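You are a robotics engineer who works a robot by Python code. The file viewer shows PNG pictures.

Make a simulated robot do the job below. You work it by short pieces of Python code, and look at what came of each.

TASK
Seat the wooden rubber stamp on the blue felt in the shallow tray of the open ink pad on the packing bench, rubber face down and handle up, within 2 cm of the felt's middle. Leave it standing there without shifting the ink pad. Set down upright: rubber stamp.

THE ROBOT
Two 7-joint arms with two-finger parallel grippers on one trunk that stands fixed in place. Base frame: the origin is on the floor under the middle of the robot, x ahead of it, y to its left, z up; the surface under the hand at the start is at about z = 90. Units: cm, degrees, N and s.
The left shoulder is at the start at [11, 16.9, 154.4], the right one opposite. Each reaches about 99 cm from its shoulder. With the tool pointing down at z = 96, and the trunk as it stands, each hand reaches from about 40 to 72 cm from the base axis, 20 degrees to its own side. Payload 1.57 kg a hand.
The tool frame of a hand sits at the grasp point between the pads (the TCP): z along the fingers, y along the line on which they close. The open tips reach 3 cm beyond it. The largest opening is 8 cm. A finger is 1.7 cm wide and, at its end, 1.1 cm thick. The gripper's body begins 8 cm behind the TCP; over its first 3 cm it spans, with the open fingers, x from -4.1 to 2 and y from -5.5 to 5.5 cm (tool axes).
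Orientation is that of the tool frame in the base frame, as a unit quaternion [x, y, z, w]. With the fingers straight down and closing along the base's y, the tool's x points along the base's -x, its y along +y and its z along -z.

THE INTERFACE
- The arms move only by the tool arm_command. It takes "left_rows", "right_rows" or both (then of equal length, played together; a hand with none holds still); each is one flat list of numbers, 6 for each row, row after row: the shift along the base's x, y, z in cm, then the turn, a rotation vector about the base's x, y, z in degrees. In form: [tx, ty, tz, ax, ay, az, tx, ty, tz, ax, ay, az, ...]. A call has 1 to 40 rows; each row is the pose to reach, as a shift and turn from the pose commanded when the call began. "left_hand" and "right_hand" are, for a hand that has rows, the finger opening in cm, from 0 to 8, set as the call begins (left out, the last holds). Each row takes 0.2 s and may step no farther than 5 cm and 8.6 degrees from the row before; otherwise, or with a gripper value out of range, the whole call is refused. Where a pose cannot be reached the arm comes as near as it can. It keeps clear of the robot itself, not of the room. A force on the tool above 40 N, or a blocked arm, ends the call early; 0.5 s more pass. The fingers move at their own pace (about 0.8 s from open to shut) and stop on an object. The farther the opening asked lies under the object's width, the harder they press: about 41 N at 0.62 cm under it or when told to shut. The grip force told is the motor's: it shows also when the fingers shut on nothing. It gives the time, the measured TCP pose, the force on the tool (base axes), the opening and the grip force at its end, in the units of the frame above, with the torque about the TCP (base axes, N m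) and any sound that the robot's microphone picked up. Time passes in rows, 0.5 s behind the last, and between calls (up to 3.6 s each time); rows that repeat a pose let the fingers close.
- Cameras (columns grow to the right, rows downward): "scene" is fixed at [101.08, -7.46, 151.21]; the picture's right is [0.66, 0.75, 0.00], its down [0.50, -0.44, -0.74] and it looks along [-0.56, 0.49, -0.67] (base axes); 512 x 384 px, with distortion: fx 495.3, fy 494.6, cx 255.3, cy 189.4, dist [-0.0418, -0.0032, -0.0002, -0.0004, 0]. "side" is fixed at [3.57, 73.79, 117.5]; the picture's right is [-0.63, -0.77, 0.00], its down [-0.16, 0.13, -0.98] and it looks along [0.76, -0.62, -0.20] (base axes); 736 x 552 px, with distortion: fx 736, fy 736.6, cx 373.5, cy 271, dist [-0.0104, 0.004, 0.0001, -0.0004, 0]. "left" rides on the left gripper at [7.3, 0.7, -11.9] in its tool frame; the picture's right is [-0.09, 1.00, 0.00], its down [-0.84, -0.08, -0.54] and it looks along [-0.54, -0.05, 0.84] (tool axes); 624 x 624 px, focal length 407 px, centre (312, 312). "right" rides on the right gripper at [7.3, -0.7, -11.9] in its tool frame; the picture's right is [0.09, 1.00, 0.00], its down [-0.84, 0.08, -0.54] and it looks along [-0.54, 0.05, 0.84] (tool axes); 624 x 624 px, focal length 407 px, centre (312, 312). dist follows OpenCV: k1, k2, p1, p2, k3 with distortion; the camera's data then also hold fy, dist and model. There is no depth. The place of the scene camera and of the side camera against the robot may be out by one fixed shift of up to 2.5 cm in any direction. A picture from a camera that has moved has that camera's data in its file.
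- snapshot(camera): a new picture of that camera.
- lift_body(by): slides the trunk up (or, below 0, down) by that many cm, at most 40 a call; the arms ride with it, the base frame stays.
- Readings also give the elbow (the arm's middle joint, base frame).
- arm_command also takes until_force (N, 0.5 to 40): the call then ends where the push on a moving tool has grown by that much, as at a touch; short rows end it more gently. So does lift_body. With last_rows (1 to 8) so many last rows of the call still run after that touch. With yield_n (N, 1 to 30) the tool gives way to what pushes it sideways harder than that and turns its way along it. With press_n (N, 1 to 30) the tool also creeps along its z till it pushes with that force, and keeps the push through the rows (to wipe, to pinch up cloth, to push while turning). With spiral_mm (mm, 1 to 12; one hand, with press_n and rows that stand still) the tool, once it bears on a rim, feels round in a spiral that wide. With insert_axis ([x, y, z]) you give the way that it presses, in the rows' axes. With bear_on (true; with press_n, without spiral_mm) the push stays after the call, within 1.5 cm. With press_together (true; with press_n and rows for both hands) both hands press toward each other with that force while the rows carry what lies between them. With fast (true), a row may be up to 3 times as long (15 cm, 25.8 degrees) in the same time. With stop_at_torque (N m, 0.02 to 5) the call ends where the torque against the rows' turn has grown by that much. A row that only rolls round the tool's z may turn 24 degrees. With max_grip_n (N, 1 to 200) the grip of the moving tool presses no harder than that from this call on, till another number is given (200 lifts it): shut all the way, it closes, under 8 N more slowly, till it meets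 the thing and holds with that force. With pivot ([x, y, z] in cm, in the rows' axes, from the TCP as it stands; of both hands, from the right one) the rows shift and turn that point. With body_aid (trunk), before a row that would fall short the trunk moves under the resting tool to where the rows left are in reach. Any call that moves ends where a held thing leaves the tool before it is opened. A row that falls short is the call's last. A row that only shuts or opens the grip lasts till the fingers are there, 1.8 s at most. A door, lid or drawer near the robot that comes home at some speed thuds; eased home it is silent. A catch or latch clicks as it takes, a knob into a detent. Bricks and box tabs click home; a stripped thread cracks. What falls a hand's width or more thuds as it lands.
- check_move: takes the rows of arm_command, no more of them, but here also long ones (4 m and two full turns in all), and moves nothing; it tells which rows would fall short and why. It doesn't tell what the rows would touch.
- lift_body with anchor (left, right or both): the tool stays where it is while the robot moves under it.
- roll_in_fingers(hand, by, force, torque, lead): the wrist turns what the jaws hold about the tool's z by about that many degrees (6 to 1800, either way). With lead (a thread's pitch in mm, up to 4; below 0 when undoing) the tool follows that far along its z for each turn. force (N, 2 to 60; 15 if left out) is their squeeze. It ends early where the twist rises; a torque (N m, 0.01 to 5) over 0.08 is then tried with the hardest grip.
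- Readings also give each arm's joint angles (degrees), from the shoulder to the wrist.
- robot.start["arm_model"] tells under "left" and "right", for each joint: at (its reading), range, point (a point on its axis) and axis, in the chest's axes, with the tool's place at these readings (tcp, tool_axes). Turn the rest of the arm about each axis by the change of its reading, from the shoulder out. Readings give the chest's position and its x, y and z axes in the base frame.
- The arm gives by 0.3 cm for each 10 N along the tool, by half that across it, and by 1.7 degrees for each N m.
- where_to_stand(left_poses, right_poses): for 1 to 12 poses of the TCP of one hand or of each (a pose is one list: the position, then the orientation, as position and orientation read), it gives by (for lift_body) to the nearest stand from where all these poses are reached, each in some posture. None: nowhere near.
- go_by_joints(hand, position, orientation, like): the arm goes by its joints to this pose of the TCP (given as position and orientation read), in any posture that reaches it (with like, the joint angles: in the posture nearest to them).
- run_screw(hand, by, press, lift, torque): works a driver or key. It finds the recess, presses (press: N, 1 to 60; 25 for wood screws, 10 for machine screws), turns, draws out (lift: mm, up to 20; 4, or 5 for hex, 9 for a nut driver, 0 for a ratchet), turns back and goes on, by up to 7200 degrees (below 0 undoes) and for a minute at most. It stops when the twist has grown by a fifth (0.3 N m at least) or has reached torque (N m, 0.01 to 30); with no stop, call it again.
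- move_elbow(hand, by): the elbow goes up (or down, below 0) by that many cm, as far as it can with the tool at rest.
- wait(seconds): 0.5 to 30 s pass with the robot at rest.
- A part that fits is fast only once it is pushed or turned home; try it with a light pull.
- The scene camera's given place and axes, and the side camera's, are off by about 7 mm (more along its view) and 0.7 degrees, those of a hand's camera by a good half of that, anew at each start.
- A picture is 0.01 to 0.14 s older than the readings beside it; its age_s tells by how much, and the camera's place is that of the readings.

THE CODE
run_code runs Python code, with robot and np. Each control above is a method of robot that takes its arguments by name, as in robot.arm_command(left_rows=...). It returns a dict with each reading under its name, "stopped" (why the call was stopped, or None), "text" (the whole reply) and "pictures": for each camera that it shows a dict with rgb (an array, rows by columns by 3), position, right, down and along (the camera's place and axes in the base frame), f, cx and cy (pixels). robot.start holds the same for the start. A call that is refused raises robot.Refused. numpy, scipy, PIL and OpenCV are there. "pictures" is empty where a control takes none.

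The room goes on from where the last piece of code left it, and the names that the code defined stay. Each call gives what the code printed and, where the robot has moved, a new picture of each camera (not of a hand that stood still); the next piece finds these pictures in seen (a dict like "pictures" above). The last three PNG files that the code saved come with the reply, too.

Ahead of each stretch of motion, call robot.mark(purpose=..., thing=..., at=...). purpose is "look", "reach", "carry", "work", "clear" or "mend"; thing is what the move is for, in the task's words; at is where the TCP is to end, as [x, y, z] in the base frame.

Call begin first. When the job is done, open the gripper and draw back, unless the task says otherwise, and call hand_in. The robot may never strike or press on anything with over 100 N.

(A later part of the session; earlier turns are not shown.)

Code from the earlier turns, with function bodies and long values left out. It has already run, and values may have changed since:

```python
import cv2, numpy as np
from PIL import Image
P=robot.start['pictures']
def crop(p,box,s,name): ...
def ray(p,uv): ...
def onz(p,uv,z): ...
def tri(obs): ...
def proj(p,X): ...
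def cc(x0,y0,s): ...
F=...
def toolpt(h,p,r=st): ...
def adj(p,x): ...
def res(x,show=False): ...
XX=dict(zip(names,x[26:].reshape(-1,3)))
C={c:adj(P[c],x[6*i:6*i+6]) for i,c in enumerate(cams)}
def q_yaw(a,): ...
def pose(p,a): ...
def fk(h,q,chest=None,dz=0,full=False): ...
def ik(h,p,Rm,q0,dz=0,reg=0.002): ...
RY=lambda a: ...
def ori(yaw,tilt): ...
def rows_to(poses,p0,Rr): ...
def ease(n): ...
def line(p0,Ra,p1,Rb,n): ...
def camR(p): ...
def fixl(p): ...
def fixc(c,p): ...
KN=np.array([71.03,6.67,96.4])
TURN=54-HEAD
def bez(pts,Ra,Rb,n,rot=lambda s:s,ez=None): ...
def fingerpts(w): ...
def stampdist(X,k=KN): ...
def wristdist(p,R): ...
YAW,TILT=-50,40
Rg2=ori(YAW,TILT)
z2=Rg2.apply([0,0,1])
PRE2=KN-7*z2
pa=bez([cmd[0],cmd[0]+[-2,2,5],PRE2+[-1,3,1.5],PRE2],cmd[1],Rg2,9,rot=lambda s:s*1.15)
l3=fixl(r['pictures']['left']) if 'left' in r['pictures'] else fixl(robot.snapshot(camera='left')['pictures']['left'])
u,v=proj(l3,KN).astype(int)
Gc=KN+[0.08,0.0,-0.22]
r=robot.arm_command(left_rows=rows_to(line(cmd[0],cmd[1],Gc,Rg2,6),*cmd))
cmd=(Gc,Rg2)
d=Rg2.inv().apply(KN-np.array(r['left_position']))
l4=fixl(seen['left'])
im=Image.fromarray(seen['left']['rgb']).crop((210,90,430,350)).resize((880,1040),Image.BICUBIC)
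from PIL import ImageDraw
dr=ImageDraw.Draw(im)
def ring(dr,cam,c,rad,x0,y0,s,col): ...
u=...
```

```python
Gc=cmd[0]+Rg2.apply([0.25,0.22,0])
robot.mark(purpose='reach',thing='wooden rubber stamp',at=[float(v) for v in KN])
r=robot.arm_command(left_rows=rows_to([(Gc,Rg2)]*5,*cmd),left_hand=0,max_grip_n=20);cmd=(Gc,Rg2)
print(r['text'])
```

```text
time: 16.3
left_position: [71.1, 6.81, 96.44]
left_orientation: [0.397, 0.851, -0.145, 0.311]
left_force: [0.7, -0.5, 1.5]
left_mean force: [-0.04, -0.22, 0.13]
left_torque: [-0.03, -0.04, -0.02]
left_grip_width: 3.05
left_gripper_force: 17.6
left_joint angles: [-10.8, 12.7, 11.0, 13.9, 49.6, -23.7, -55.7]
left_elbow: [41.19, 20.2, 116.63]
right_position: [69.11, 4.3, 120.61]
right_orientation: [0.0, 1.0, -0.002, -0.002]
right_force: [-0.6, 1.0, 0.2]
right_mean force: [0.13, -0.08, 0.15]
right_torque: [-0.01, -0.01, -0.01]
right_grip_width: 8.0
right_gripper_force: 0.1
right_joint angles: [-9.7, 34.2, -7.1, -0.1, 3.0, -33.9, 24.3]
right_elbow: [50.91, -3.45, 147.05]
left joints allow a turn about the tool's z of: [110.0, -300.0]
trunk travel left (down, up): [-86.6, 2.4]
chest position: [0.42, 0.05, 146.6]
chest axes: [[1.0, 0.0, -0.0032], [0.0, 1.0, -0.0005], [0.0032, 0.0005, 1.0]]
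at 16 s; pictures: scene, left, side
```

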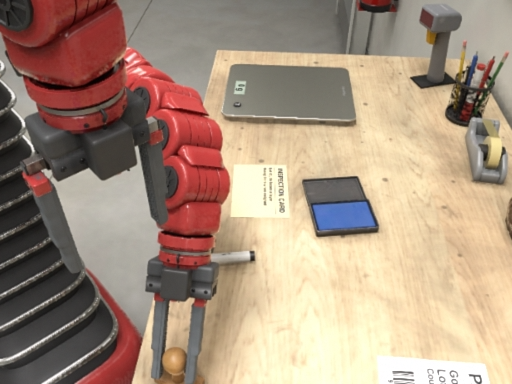

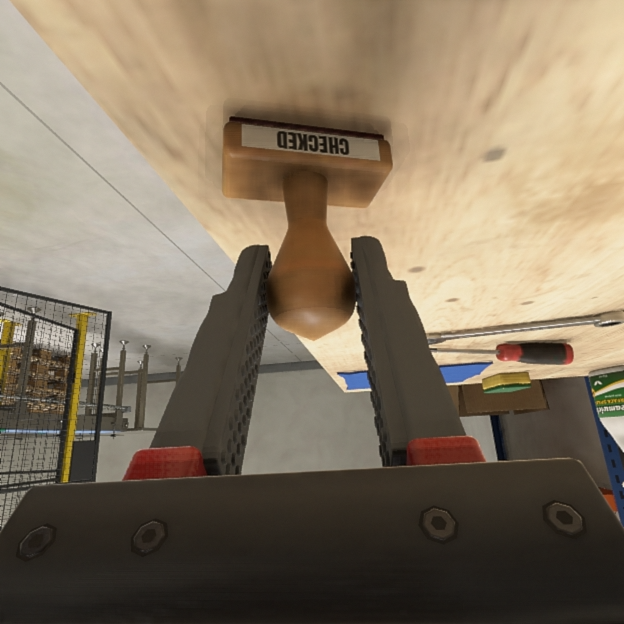

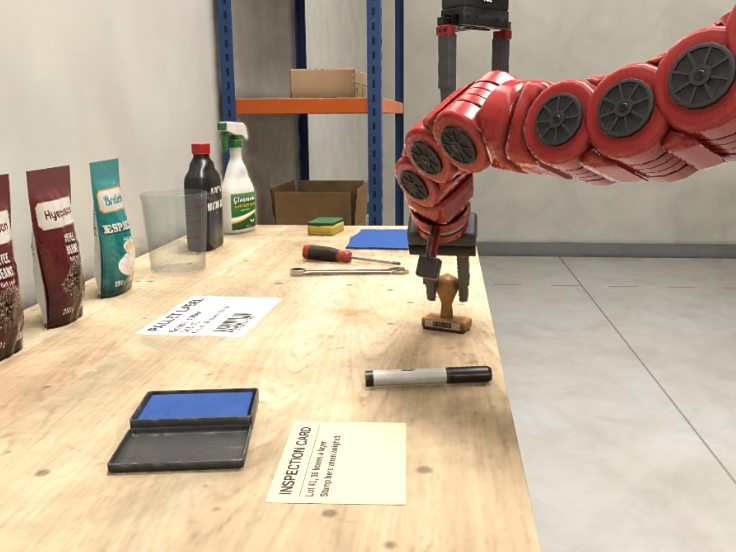

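```python
P5={k:v for k,v in seen.items()};r5=r
FELT=np.mean([XX['felt'+c] for c in 'ABCD'],0);print(FELT)
Rt=ori(YAW+TURN,TILT)
HOV=np.array([FELT[0],FELT[1],100.0])
pc=bez([cmd[0],cmd[0]+[0,1.5,7],HOV+[0.5,-5,5],HOV],cmd[1],Rt,18,rot=lambda s:(s-.1)/.8)
for p,R in pc:print(p.round(1),round(float(wristdist(p,R)),1))
rows=rows_to(pc,*cmd)
ck=robot.check_move(left_rows=rows)['text'];print(ck)
if 'every row' in ck and min(wristdist(p,R) for p,R in pc)>9:
    robot.mark(purpose='carry',thing='wooden rubber stamp',at=[float(v) for v in HOV])
    r=robot.arm_command(left_rows=rows);print(r['text']);cmd=(HOV,Rt)
```

```text
[65.49623731 45.36071186 91.69352785]
[71.2  7.  96.2] 10.7
[71.1  7.2 96.7] 10.5
[71.1  7.8 97.5] 10.4
[70.9  8.9 98.4] 10.6
[70.7 10.7 99.4] 11.1
[ 70.3  13.3 100.4] 12.4
[ 69.8  16.6 101.3] 14.5
[ 69.2  20.5 102. ] 17.5
[ 68.5  24.8 102.5] 21.2
[ 67.8  29.2 102.8] 25.1
[ 67.2  33.4 102.8] 28.9
[ 66.7  37.  102.5] 32.3
[ 66.2  40.  102.1] 35.0
[ 65.9  42.3 101.6] 37.1
[ 65.7  43.8 101. ] 38.6
[ 65.6  44.8 100.5] 39.6
[ 65.5  45.2 100.1] 40.1
[ 65.5  45.4 100. ] 40.3
every row is in reach
time: 20.3
left_position: [65.26, 45.35, 100.21]
left_orientation: [0.159, 0.926, -0.057, 0.337]
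left_force: [-0.5, -0.6, -0.7]
left_torque: [0.01, -0.02, -0.03]
left_grip_width: 2.98
left_gripper_force: 16.7
left_joint angles: [15.5, 14.3, 19.7, 11.8, 63.2, -25.6, -62.9]
left_elbow: [33.97, 39.37, 120.49]
right_position: [69.13, 4.38, 120.58]
right_orientation: [0.0, 1.0, -0.002, -0.002]
right_force: [0.7, 0.1, -1.0]
right_torque: [0.03, -0.03, 0.04]
right_grip_width: 8.0
right_gripper_force: 0.0
right_joint angles: [-9.7, 34.2, -7.1, -0.1, 3.0, -33.9, 24.2]
right_elbow: [50.75, -3.92, 147.1]
left joints allow a turn about the tool's z of: [110.0, -290.0]
trunk travel left (down, up): [-86.6, 2.4]
chest position: [0.45, 0.29, 146.69]
chest axes: [[1.0, 0.0, -0.0033], [0.0, 1.0, -0.0014], [0.0033, 0.0014, 1.0]]
at 20 s; pictures: scene, left, side
```

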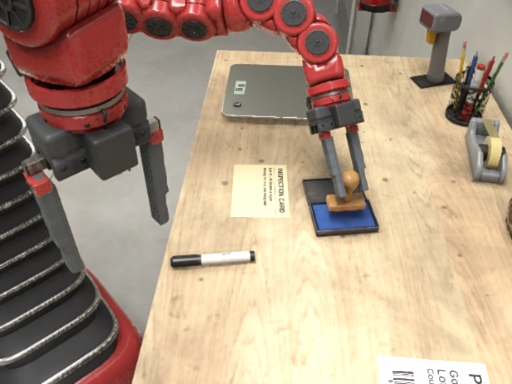

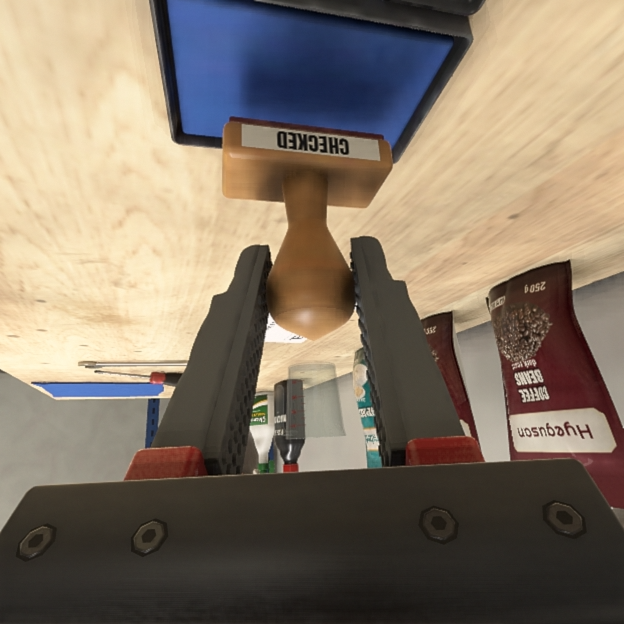

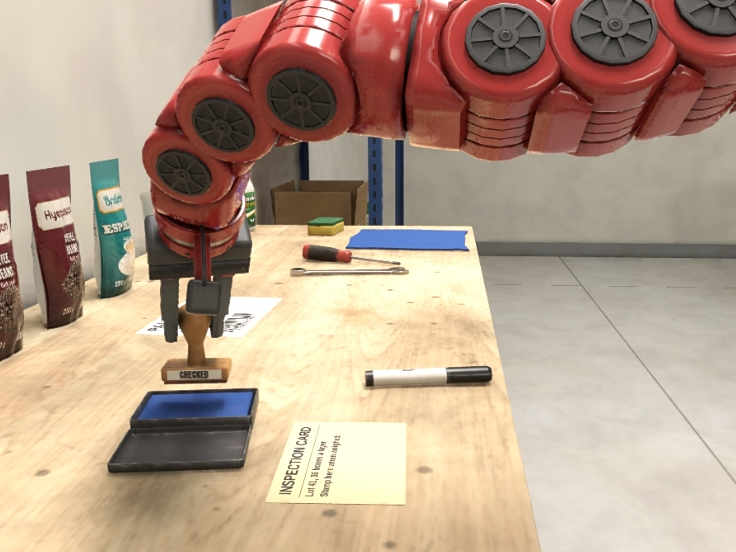

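```python
l6=fixl(seen['left'])
print('felt px pred',[proj(l6,XX['felt'+c]).round(0) for c in 'ABCD'])
print('feltB',onz(l6,(453,38),91.7),'feltD',onz(l6,(183,133),91.7))
# stamp's bottom corners and apex through the grip
l5=fixl(P5['left'])
def tocam(c,X):return camR(c).T@(np.array(X)-c['position'])
def fromcam(c,x):return camR(c)@x+c['position']
a5=onz(l5,(230,116),90.4);b5=onz(l5,(384,135),90.4);print(a5,b5)
a6,b6=[fromcam(l6,tocam(l5,X)) for X in(a5,b5)]
ax=(b5-a5)/np.linalg.norm(b5-a5);c5=(a5+b5)/2+1.2*np.array([ax[1],-ax[0],0]);c6=fromcam(l6,tocam(l5,c5))
print(c5,'->',c6,a6,b6,np.degrees(np.arctan2(*(b6-a6)[[1,0]])))
print('up',camR(l6)@camR(l5).T@[0,0,1])
print('side px',proj(C['side'],a6),proj(C['side'],b6))
crop(seen['side'],(125,295,270,440),6,'a.png');crop(seen['scene'],(295,155,385,245),10,'b.png');crop(seen['left'],(140,0,490,220),3,'c.png')
```

```text
felt px pred [array([161.,  -3.]), array([454.,  49.]), array([389., 158.]), array([182., 139.])]
feltB [65.50531739 51.13845955 91.7       ] feltD [64.84933022 39.87839903 91.7       ]
[68.16979203  6.71156927 90.4       ] [73.33689031  8.86115678 90.4       ]
[71.21426383  6.67841433 90.4       ] -> [65.46574854 45.30111105 94.12145325] [62.82953332 43.77732408 94.12518289] [66.17871587 48.26190429 94.12039166] 53.2468202817667
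up [1.24331106e-03 5.72959612e-05 1.00012321e+00]
side px [224.99181934 383.9065675 ] [163.505894   385.23542967]
at 20 s; pictures: a.png, b.png, c.png
```

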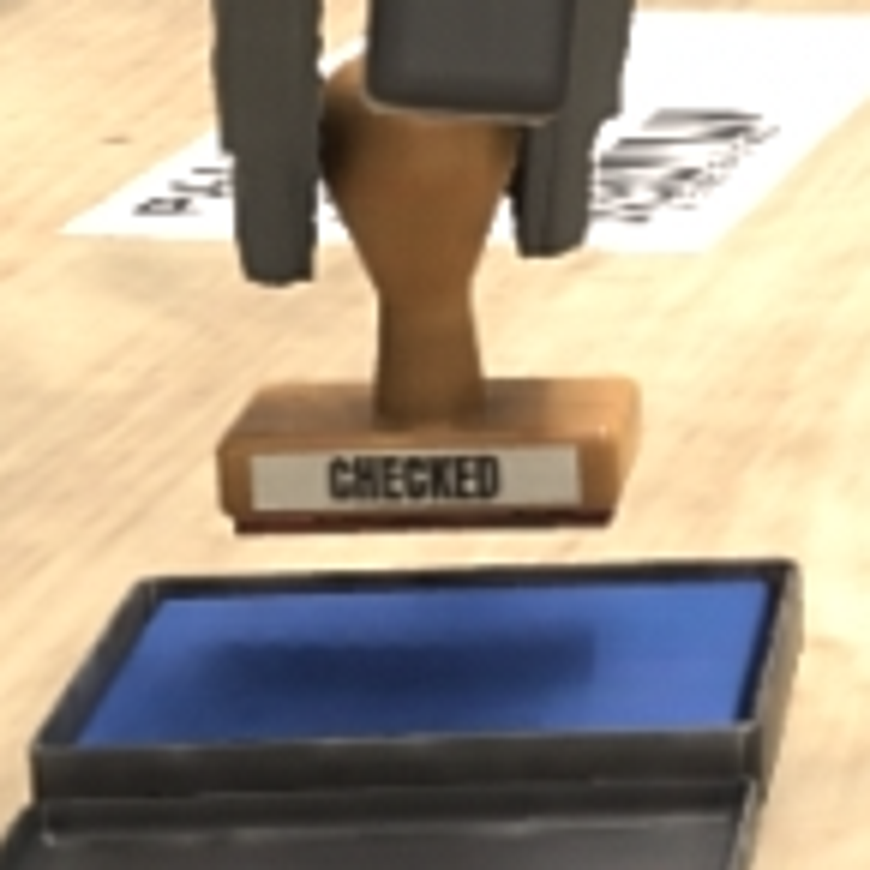

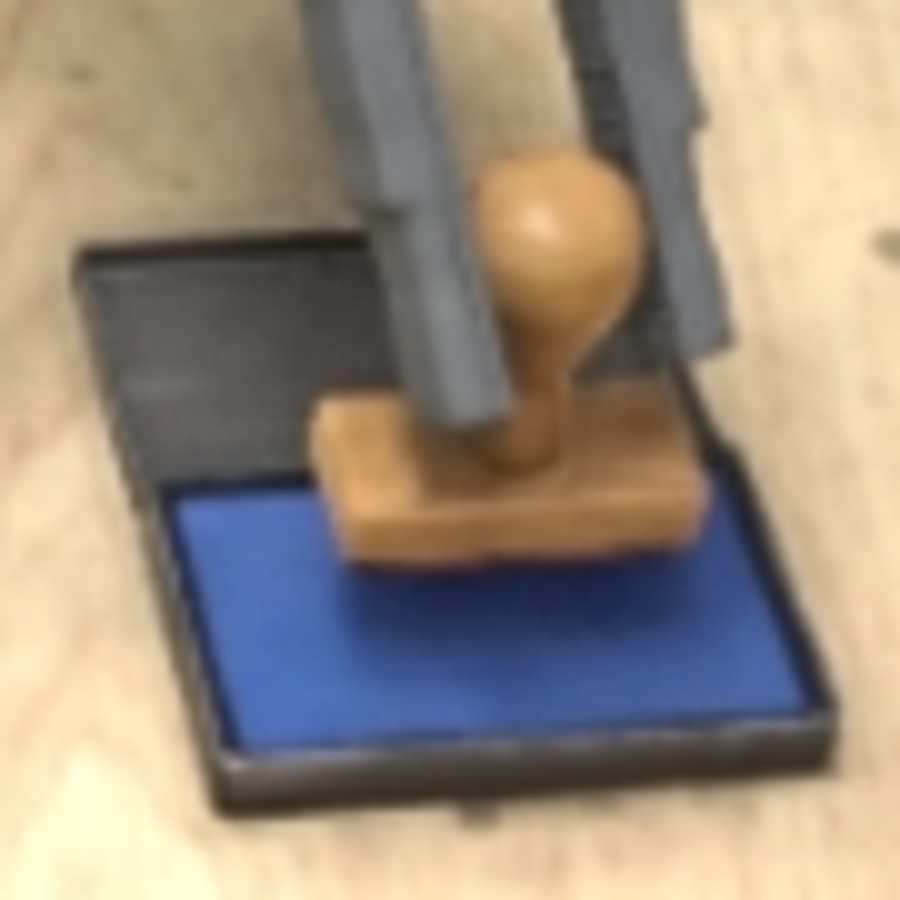

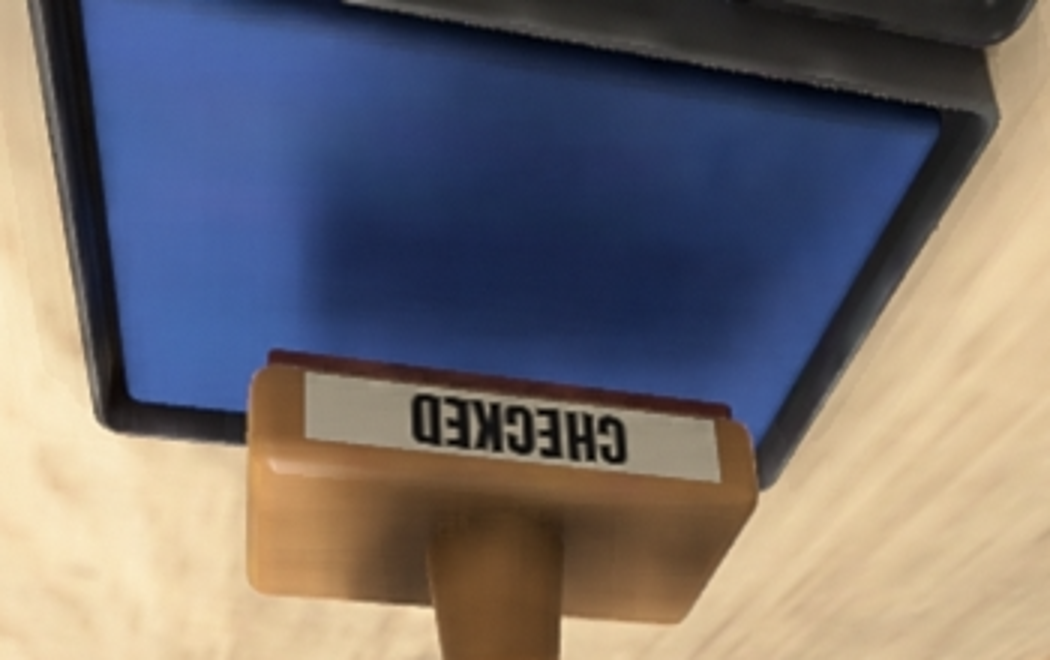

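```python
dz=np.r_[np.arange(1,5)*0.45,1.8+np.arange(1,10)*0.18]
rows=[]
for d in dz:rows+=[0,0,-float(d),0,0,0]
robot.mark(purpose='carry',thing='wooden rubber stamp',at=[65.5,45.4,97.6])
r=robot.arm_command(left_rows=rows,until_force=3);print(r['stopped']);print(r['text'])
```

```text
stopped in row 10 (left hand): the force on the tool changed by as much as was asked; the commanded pose now lies on the row's line, as far along as the tool got
time: 22.8
left_position: [65.23, 45.28, 97.73]
left_orientation: [0.159, 0.926, -0.057, 0.338]
left_force: [0.0, -0.1, -0.3]
left_torque: [-0.01, -0.01, 0.03]
left_grip_width: 2.98
left_gripper_force: 17.3
left_joint angles: [16.2, 14.4, 18.3, 10.6, 62.0, -24.5, -66.7]
left_elbow: [34.35, 39.09, 119.23]
right_position: [69.11, 4.52, 120.65]
right_orientation: [0.0, 1.0, -0.002, -0.002]
right_force: [-0.1, -0.9, -0.6]
right_torque: [-0.01, -0.04, -0.01]
right_grip_width: 8.0
right_gripper_force: 0.0
right_joint angles: [-9.8, 34.1, -7.0, -0.1, 2.9, -33.9, 24.2]
right_elbow: [51.11, -3.66, 147.11]
left joints allow a turn about the tool's z of: [100.0, -290.0]
trunk travel left (down, up): [-86.6, 2.4]
chest position: [0.45, 0.3, 146.68]
chest axes: [[1.0, 0.0, -0.0033], [0.0, 1.0, -0.0014], [0.0033, 0.0014, 1.0]]
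stopped in row 10 (left hand): the force on the tool changed by as much as was asked; the commanded pose now lies on the row's line, as far along as the tool got
at 23 s; pictures: scene, left, side
```

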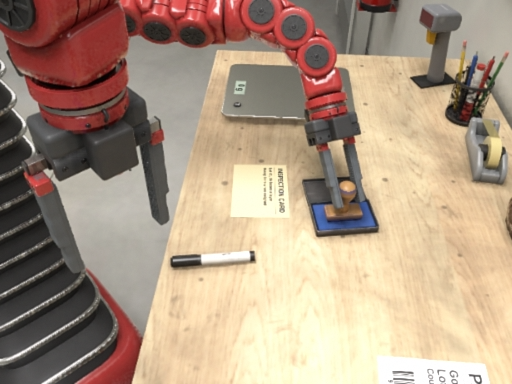

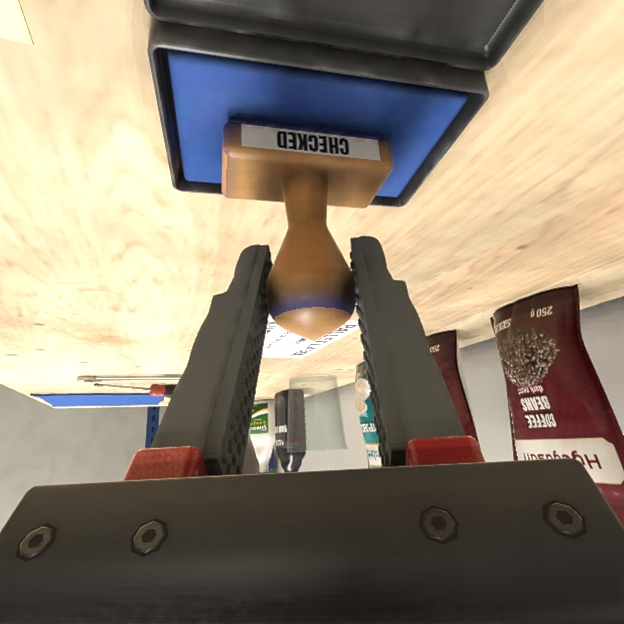

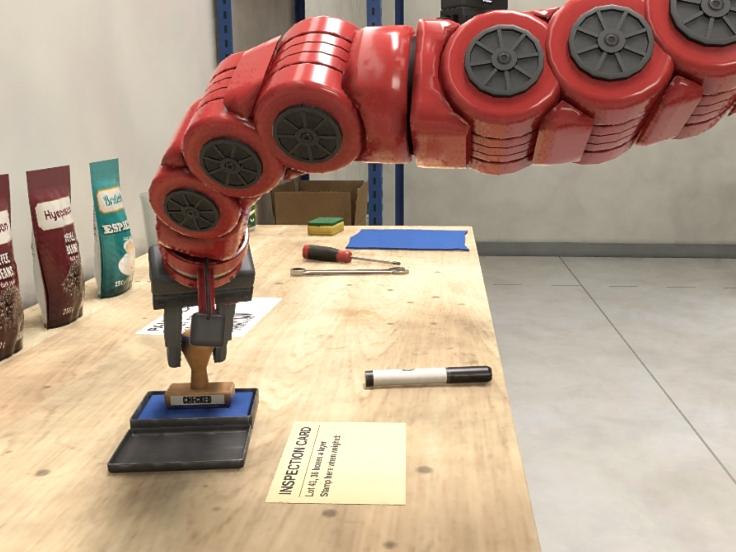

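```python
crop(seen['side'],(125,345,270,440),7,'a.png');crop(seen['left'],(140,20,500,230),3,'b.png')
l7=fixl(seen['left'])
print([fromcam(l7,tocam(l5,X)).round(2) for X in(a5,b5,c5)])
print('feltA',tri([(l7,(168,52)),(C['scene'],F['feltA']['scene']),(C['left'],F['feltA']['left'])]))
print('feltD',tri([(l7,(186,181)),(C['scene'],F['feltD']['scene']),(C['side'],F['feltD']['side'])]))
```

```text
[array([62.73, 43.68, 91.66]), array([66.08, 48.17, 91.66]), array([65.37, 45.21, 91.66])]
feltA (array([60.07860664, 43.27080078, 91.56689905]), [0.16, 0.03, 0.16])
feltD (array([65.0130076 , 39.6953085 , 91.60249172]), [0.16, 0.08, 0.14])
at 23 s; pictures: a.png, b.png
```

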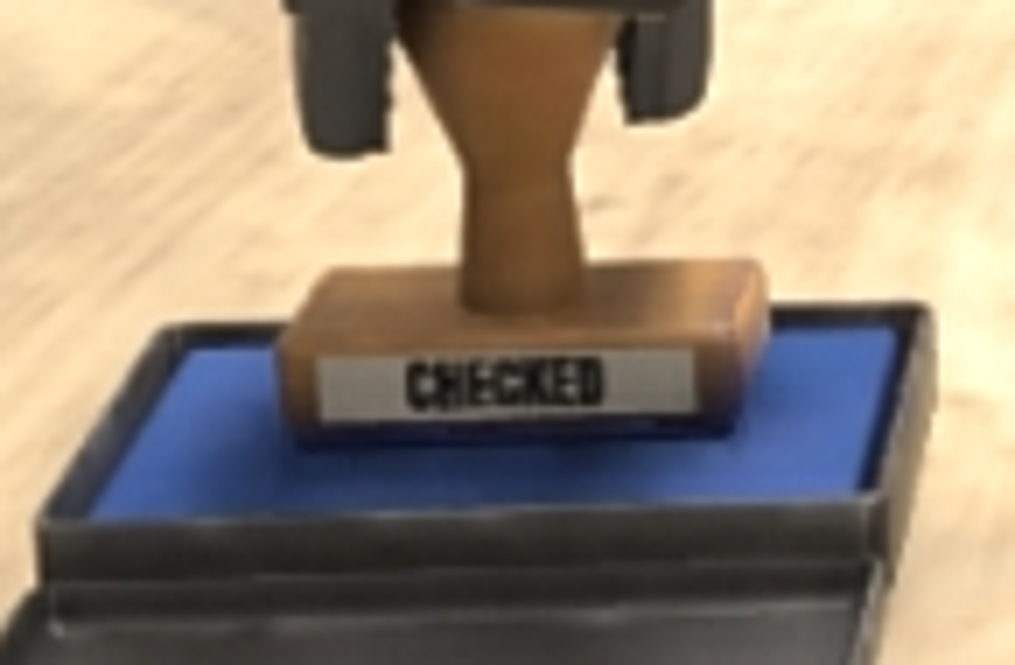

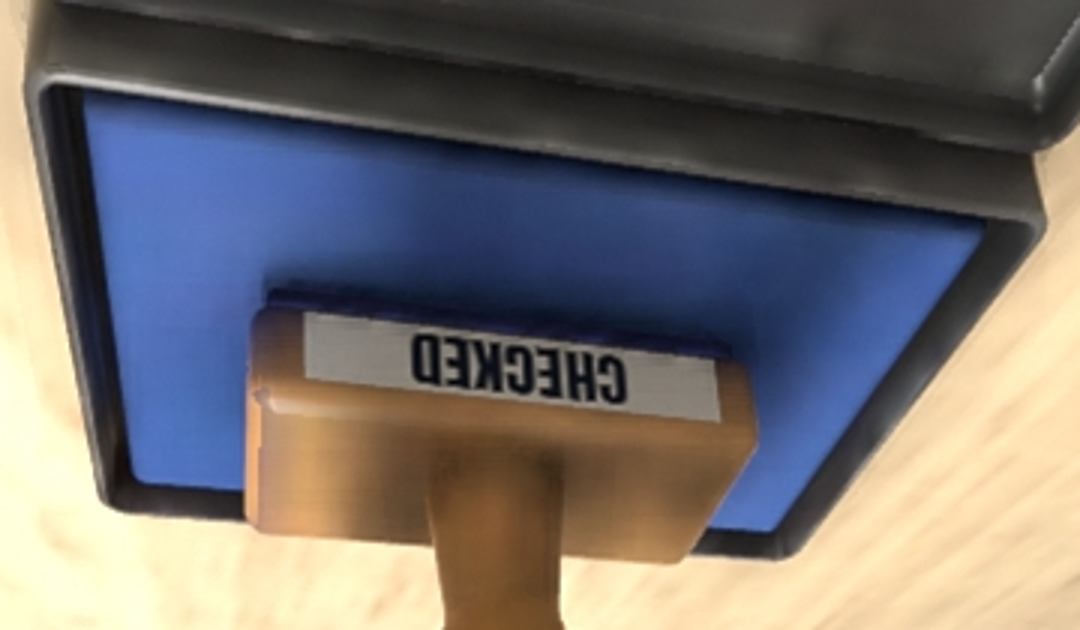

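```python
zt=Rt.apply([0,0,1]);p0=np.array(r['left_position'])
END=p0-12*zt+[0,0,3]
rows=rows_to(bez([p0,p0-6*zt,END],Rt,Rt,8),p0,Rt)
ck=robot.check_move(left_rows=rows)['text'];print(ck)
robot.mark(purpose='clear',thing='wooden rubber stamp',at=[float(v) for v in END])
r=robot.arm_command(left_rows=[0.]*6,left_hand=7.0);print(r['left_grip_width'],r['left_position'],r['stopped'])
if r['left_grip_width']>6 and 'every row' in ck:
    r=robot.arm_command(left_rows=rows);print(r['text'])
```

```text
every row is in reach
6.99 [65.25, 45.23, 97.69] None
time: 25.7
left_position: [58.1, 47.89, 110.04]
left_orientation: [0.159, 0.926, -0.057, 0.338]
left_force: [0.2, 0.2, -0.3]
left_torque: [-0.02, 0.01, -0.02]
left_grip_width: 6.99
left_gripper_force: 0.1
left_joint angles: [27.8, 12.4, 24.4, 19.6, 76.0, -31.2, -47.6]
left_elbow: [26.46, 43.37, 123.29]
right_position: [69.08, 4.49, 120.66]
right_orientation: [0.0, 1.0, -0.002, -0.002]
right_force: [-0.5, 0.6, -0.2]
right_torque: [0.0, 0.02, -0.01]
right_grip_width: 8.0
right_gripper_force: 0.0
right_joint angles: [-9.9, 34.1, -6.9, 0.0, 2.9, -34.0, 24.1]
right_elbow: [50.84, -3.67, 147.11]
left joints allow a turn about the tool's z of: [120.0, -220.0]
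trunk travel left (down, up): [-86.6, 2.4]
chest position: [0.4, 0.21, 146.73]
chest axes: [[1.0, 0.0, -0.0029], [0.0, 1.0, -0.0014], [0.0029, 0.0014, 1.0]]
at 26 s; pictures: scene, left, side
```

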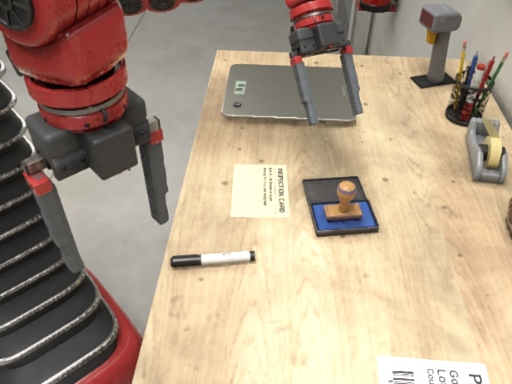

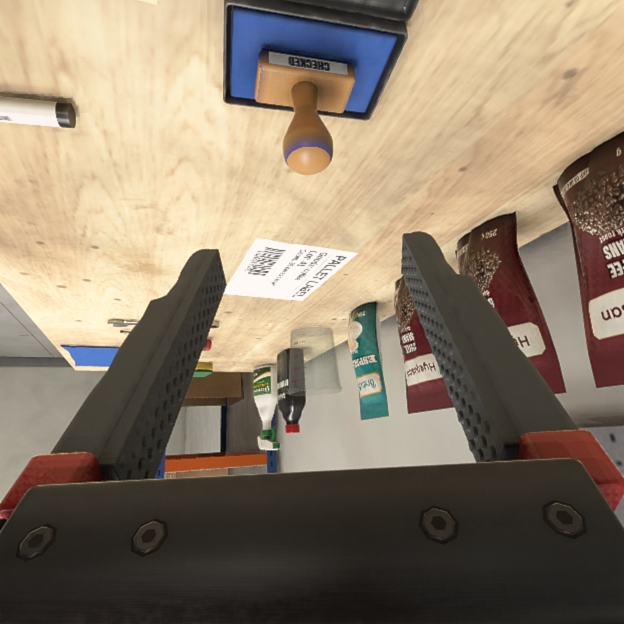

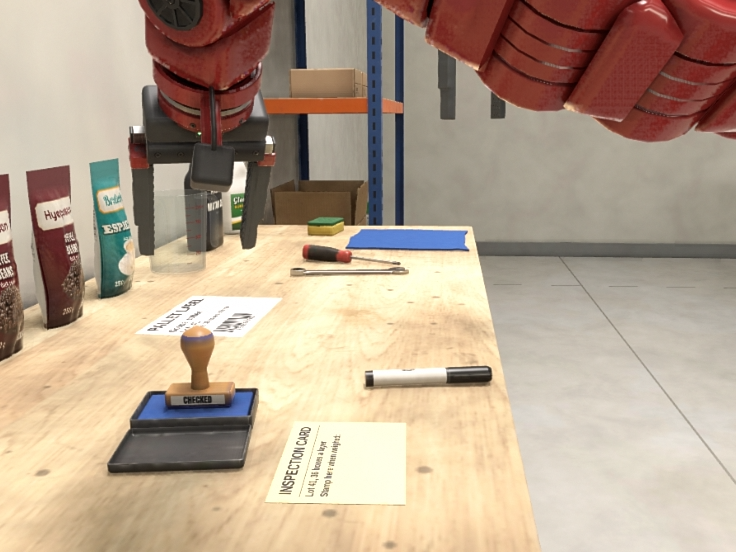

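```python
l8=fixl(seen['left'])
k,e=tri([(l8,(308,151)),(C['scene'],(346,189.5)),(C['side'],(197,341))]);print(k.round(2),e,'offset',np.hypot(*(k-FELT)[:2]).round(2))
for c,b in[('scene',(295,165,385,245)),('side',(100,315,270,485))]:
    A=Image.fromarray(P[c]['rgb']).crop(b);B=Image.fromarray(seen[c]['rgb']).crop(b)
    W=Image.new('RGB',(A.width*2,A.height));W.paste(A,(0,0));W.paste(B,(A.width,0));s=6 if c=='scene' else 3
    W.resize((W.width*s,W.height*s),Image.BICUBIC).save(c+'.png')
g=lambda im,b:cv2.cvtColor(np.ascontiguousarray(im[b[1]:b[3],b[0]:b[2]]),cv2.COLOR_RGB2GRAY).astype(np.float32)
for c,b in[('side',(100,415,265,480)),('scene',(305,222,385,242))]:
    w=np.eye(2,3,dtype=np.float32);cc_,w=cv2.findTransformECC(g(P[c]['rgb'],b),g(seen[c]['rgb'],b),w,cv2.MOTION_TRANSLATION);print(c,'pad shift px',w[:,2].round(2),round(cc_,3))
```

```text
[65.4  45.01 97.82] [0.06, 0.03, 0.09] offset 0.36
side pad shift px [-0.18  0.13] 0.99
scene pad shift px [ 0.02 -0.16] 0.981
at 26 s; pictures: scene.png, side.png
```

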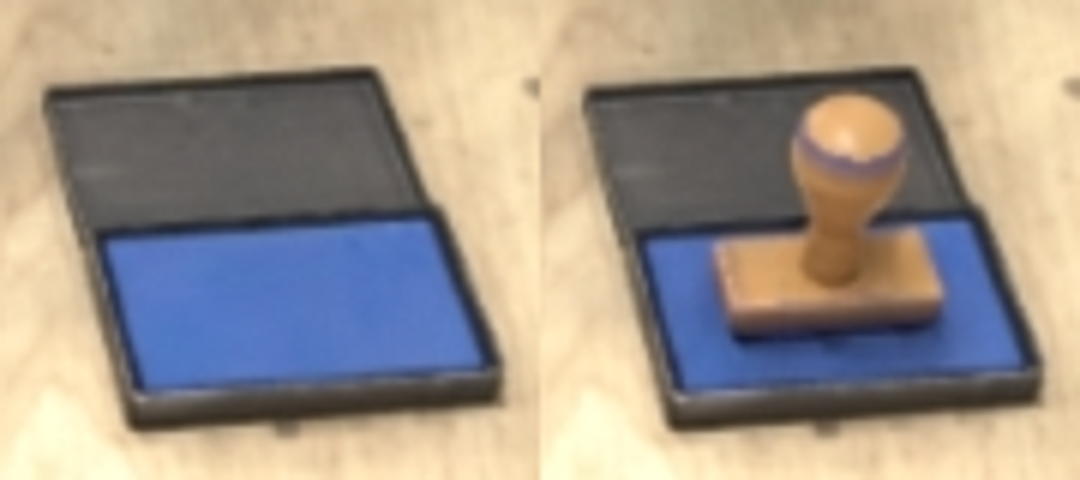

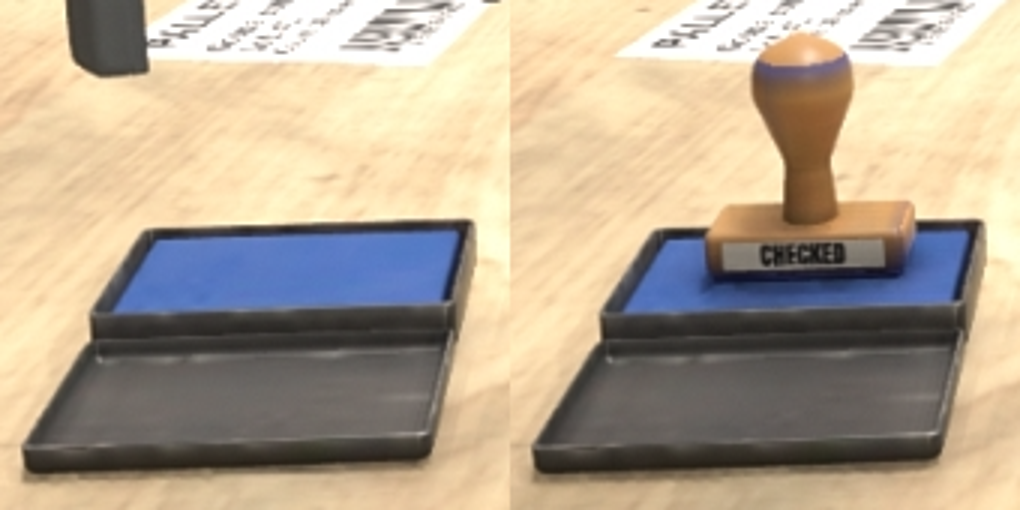

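Request:
hand_in()

```text
Handed in.
```

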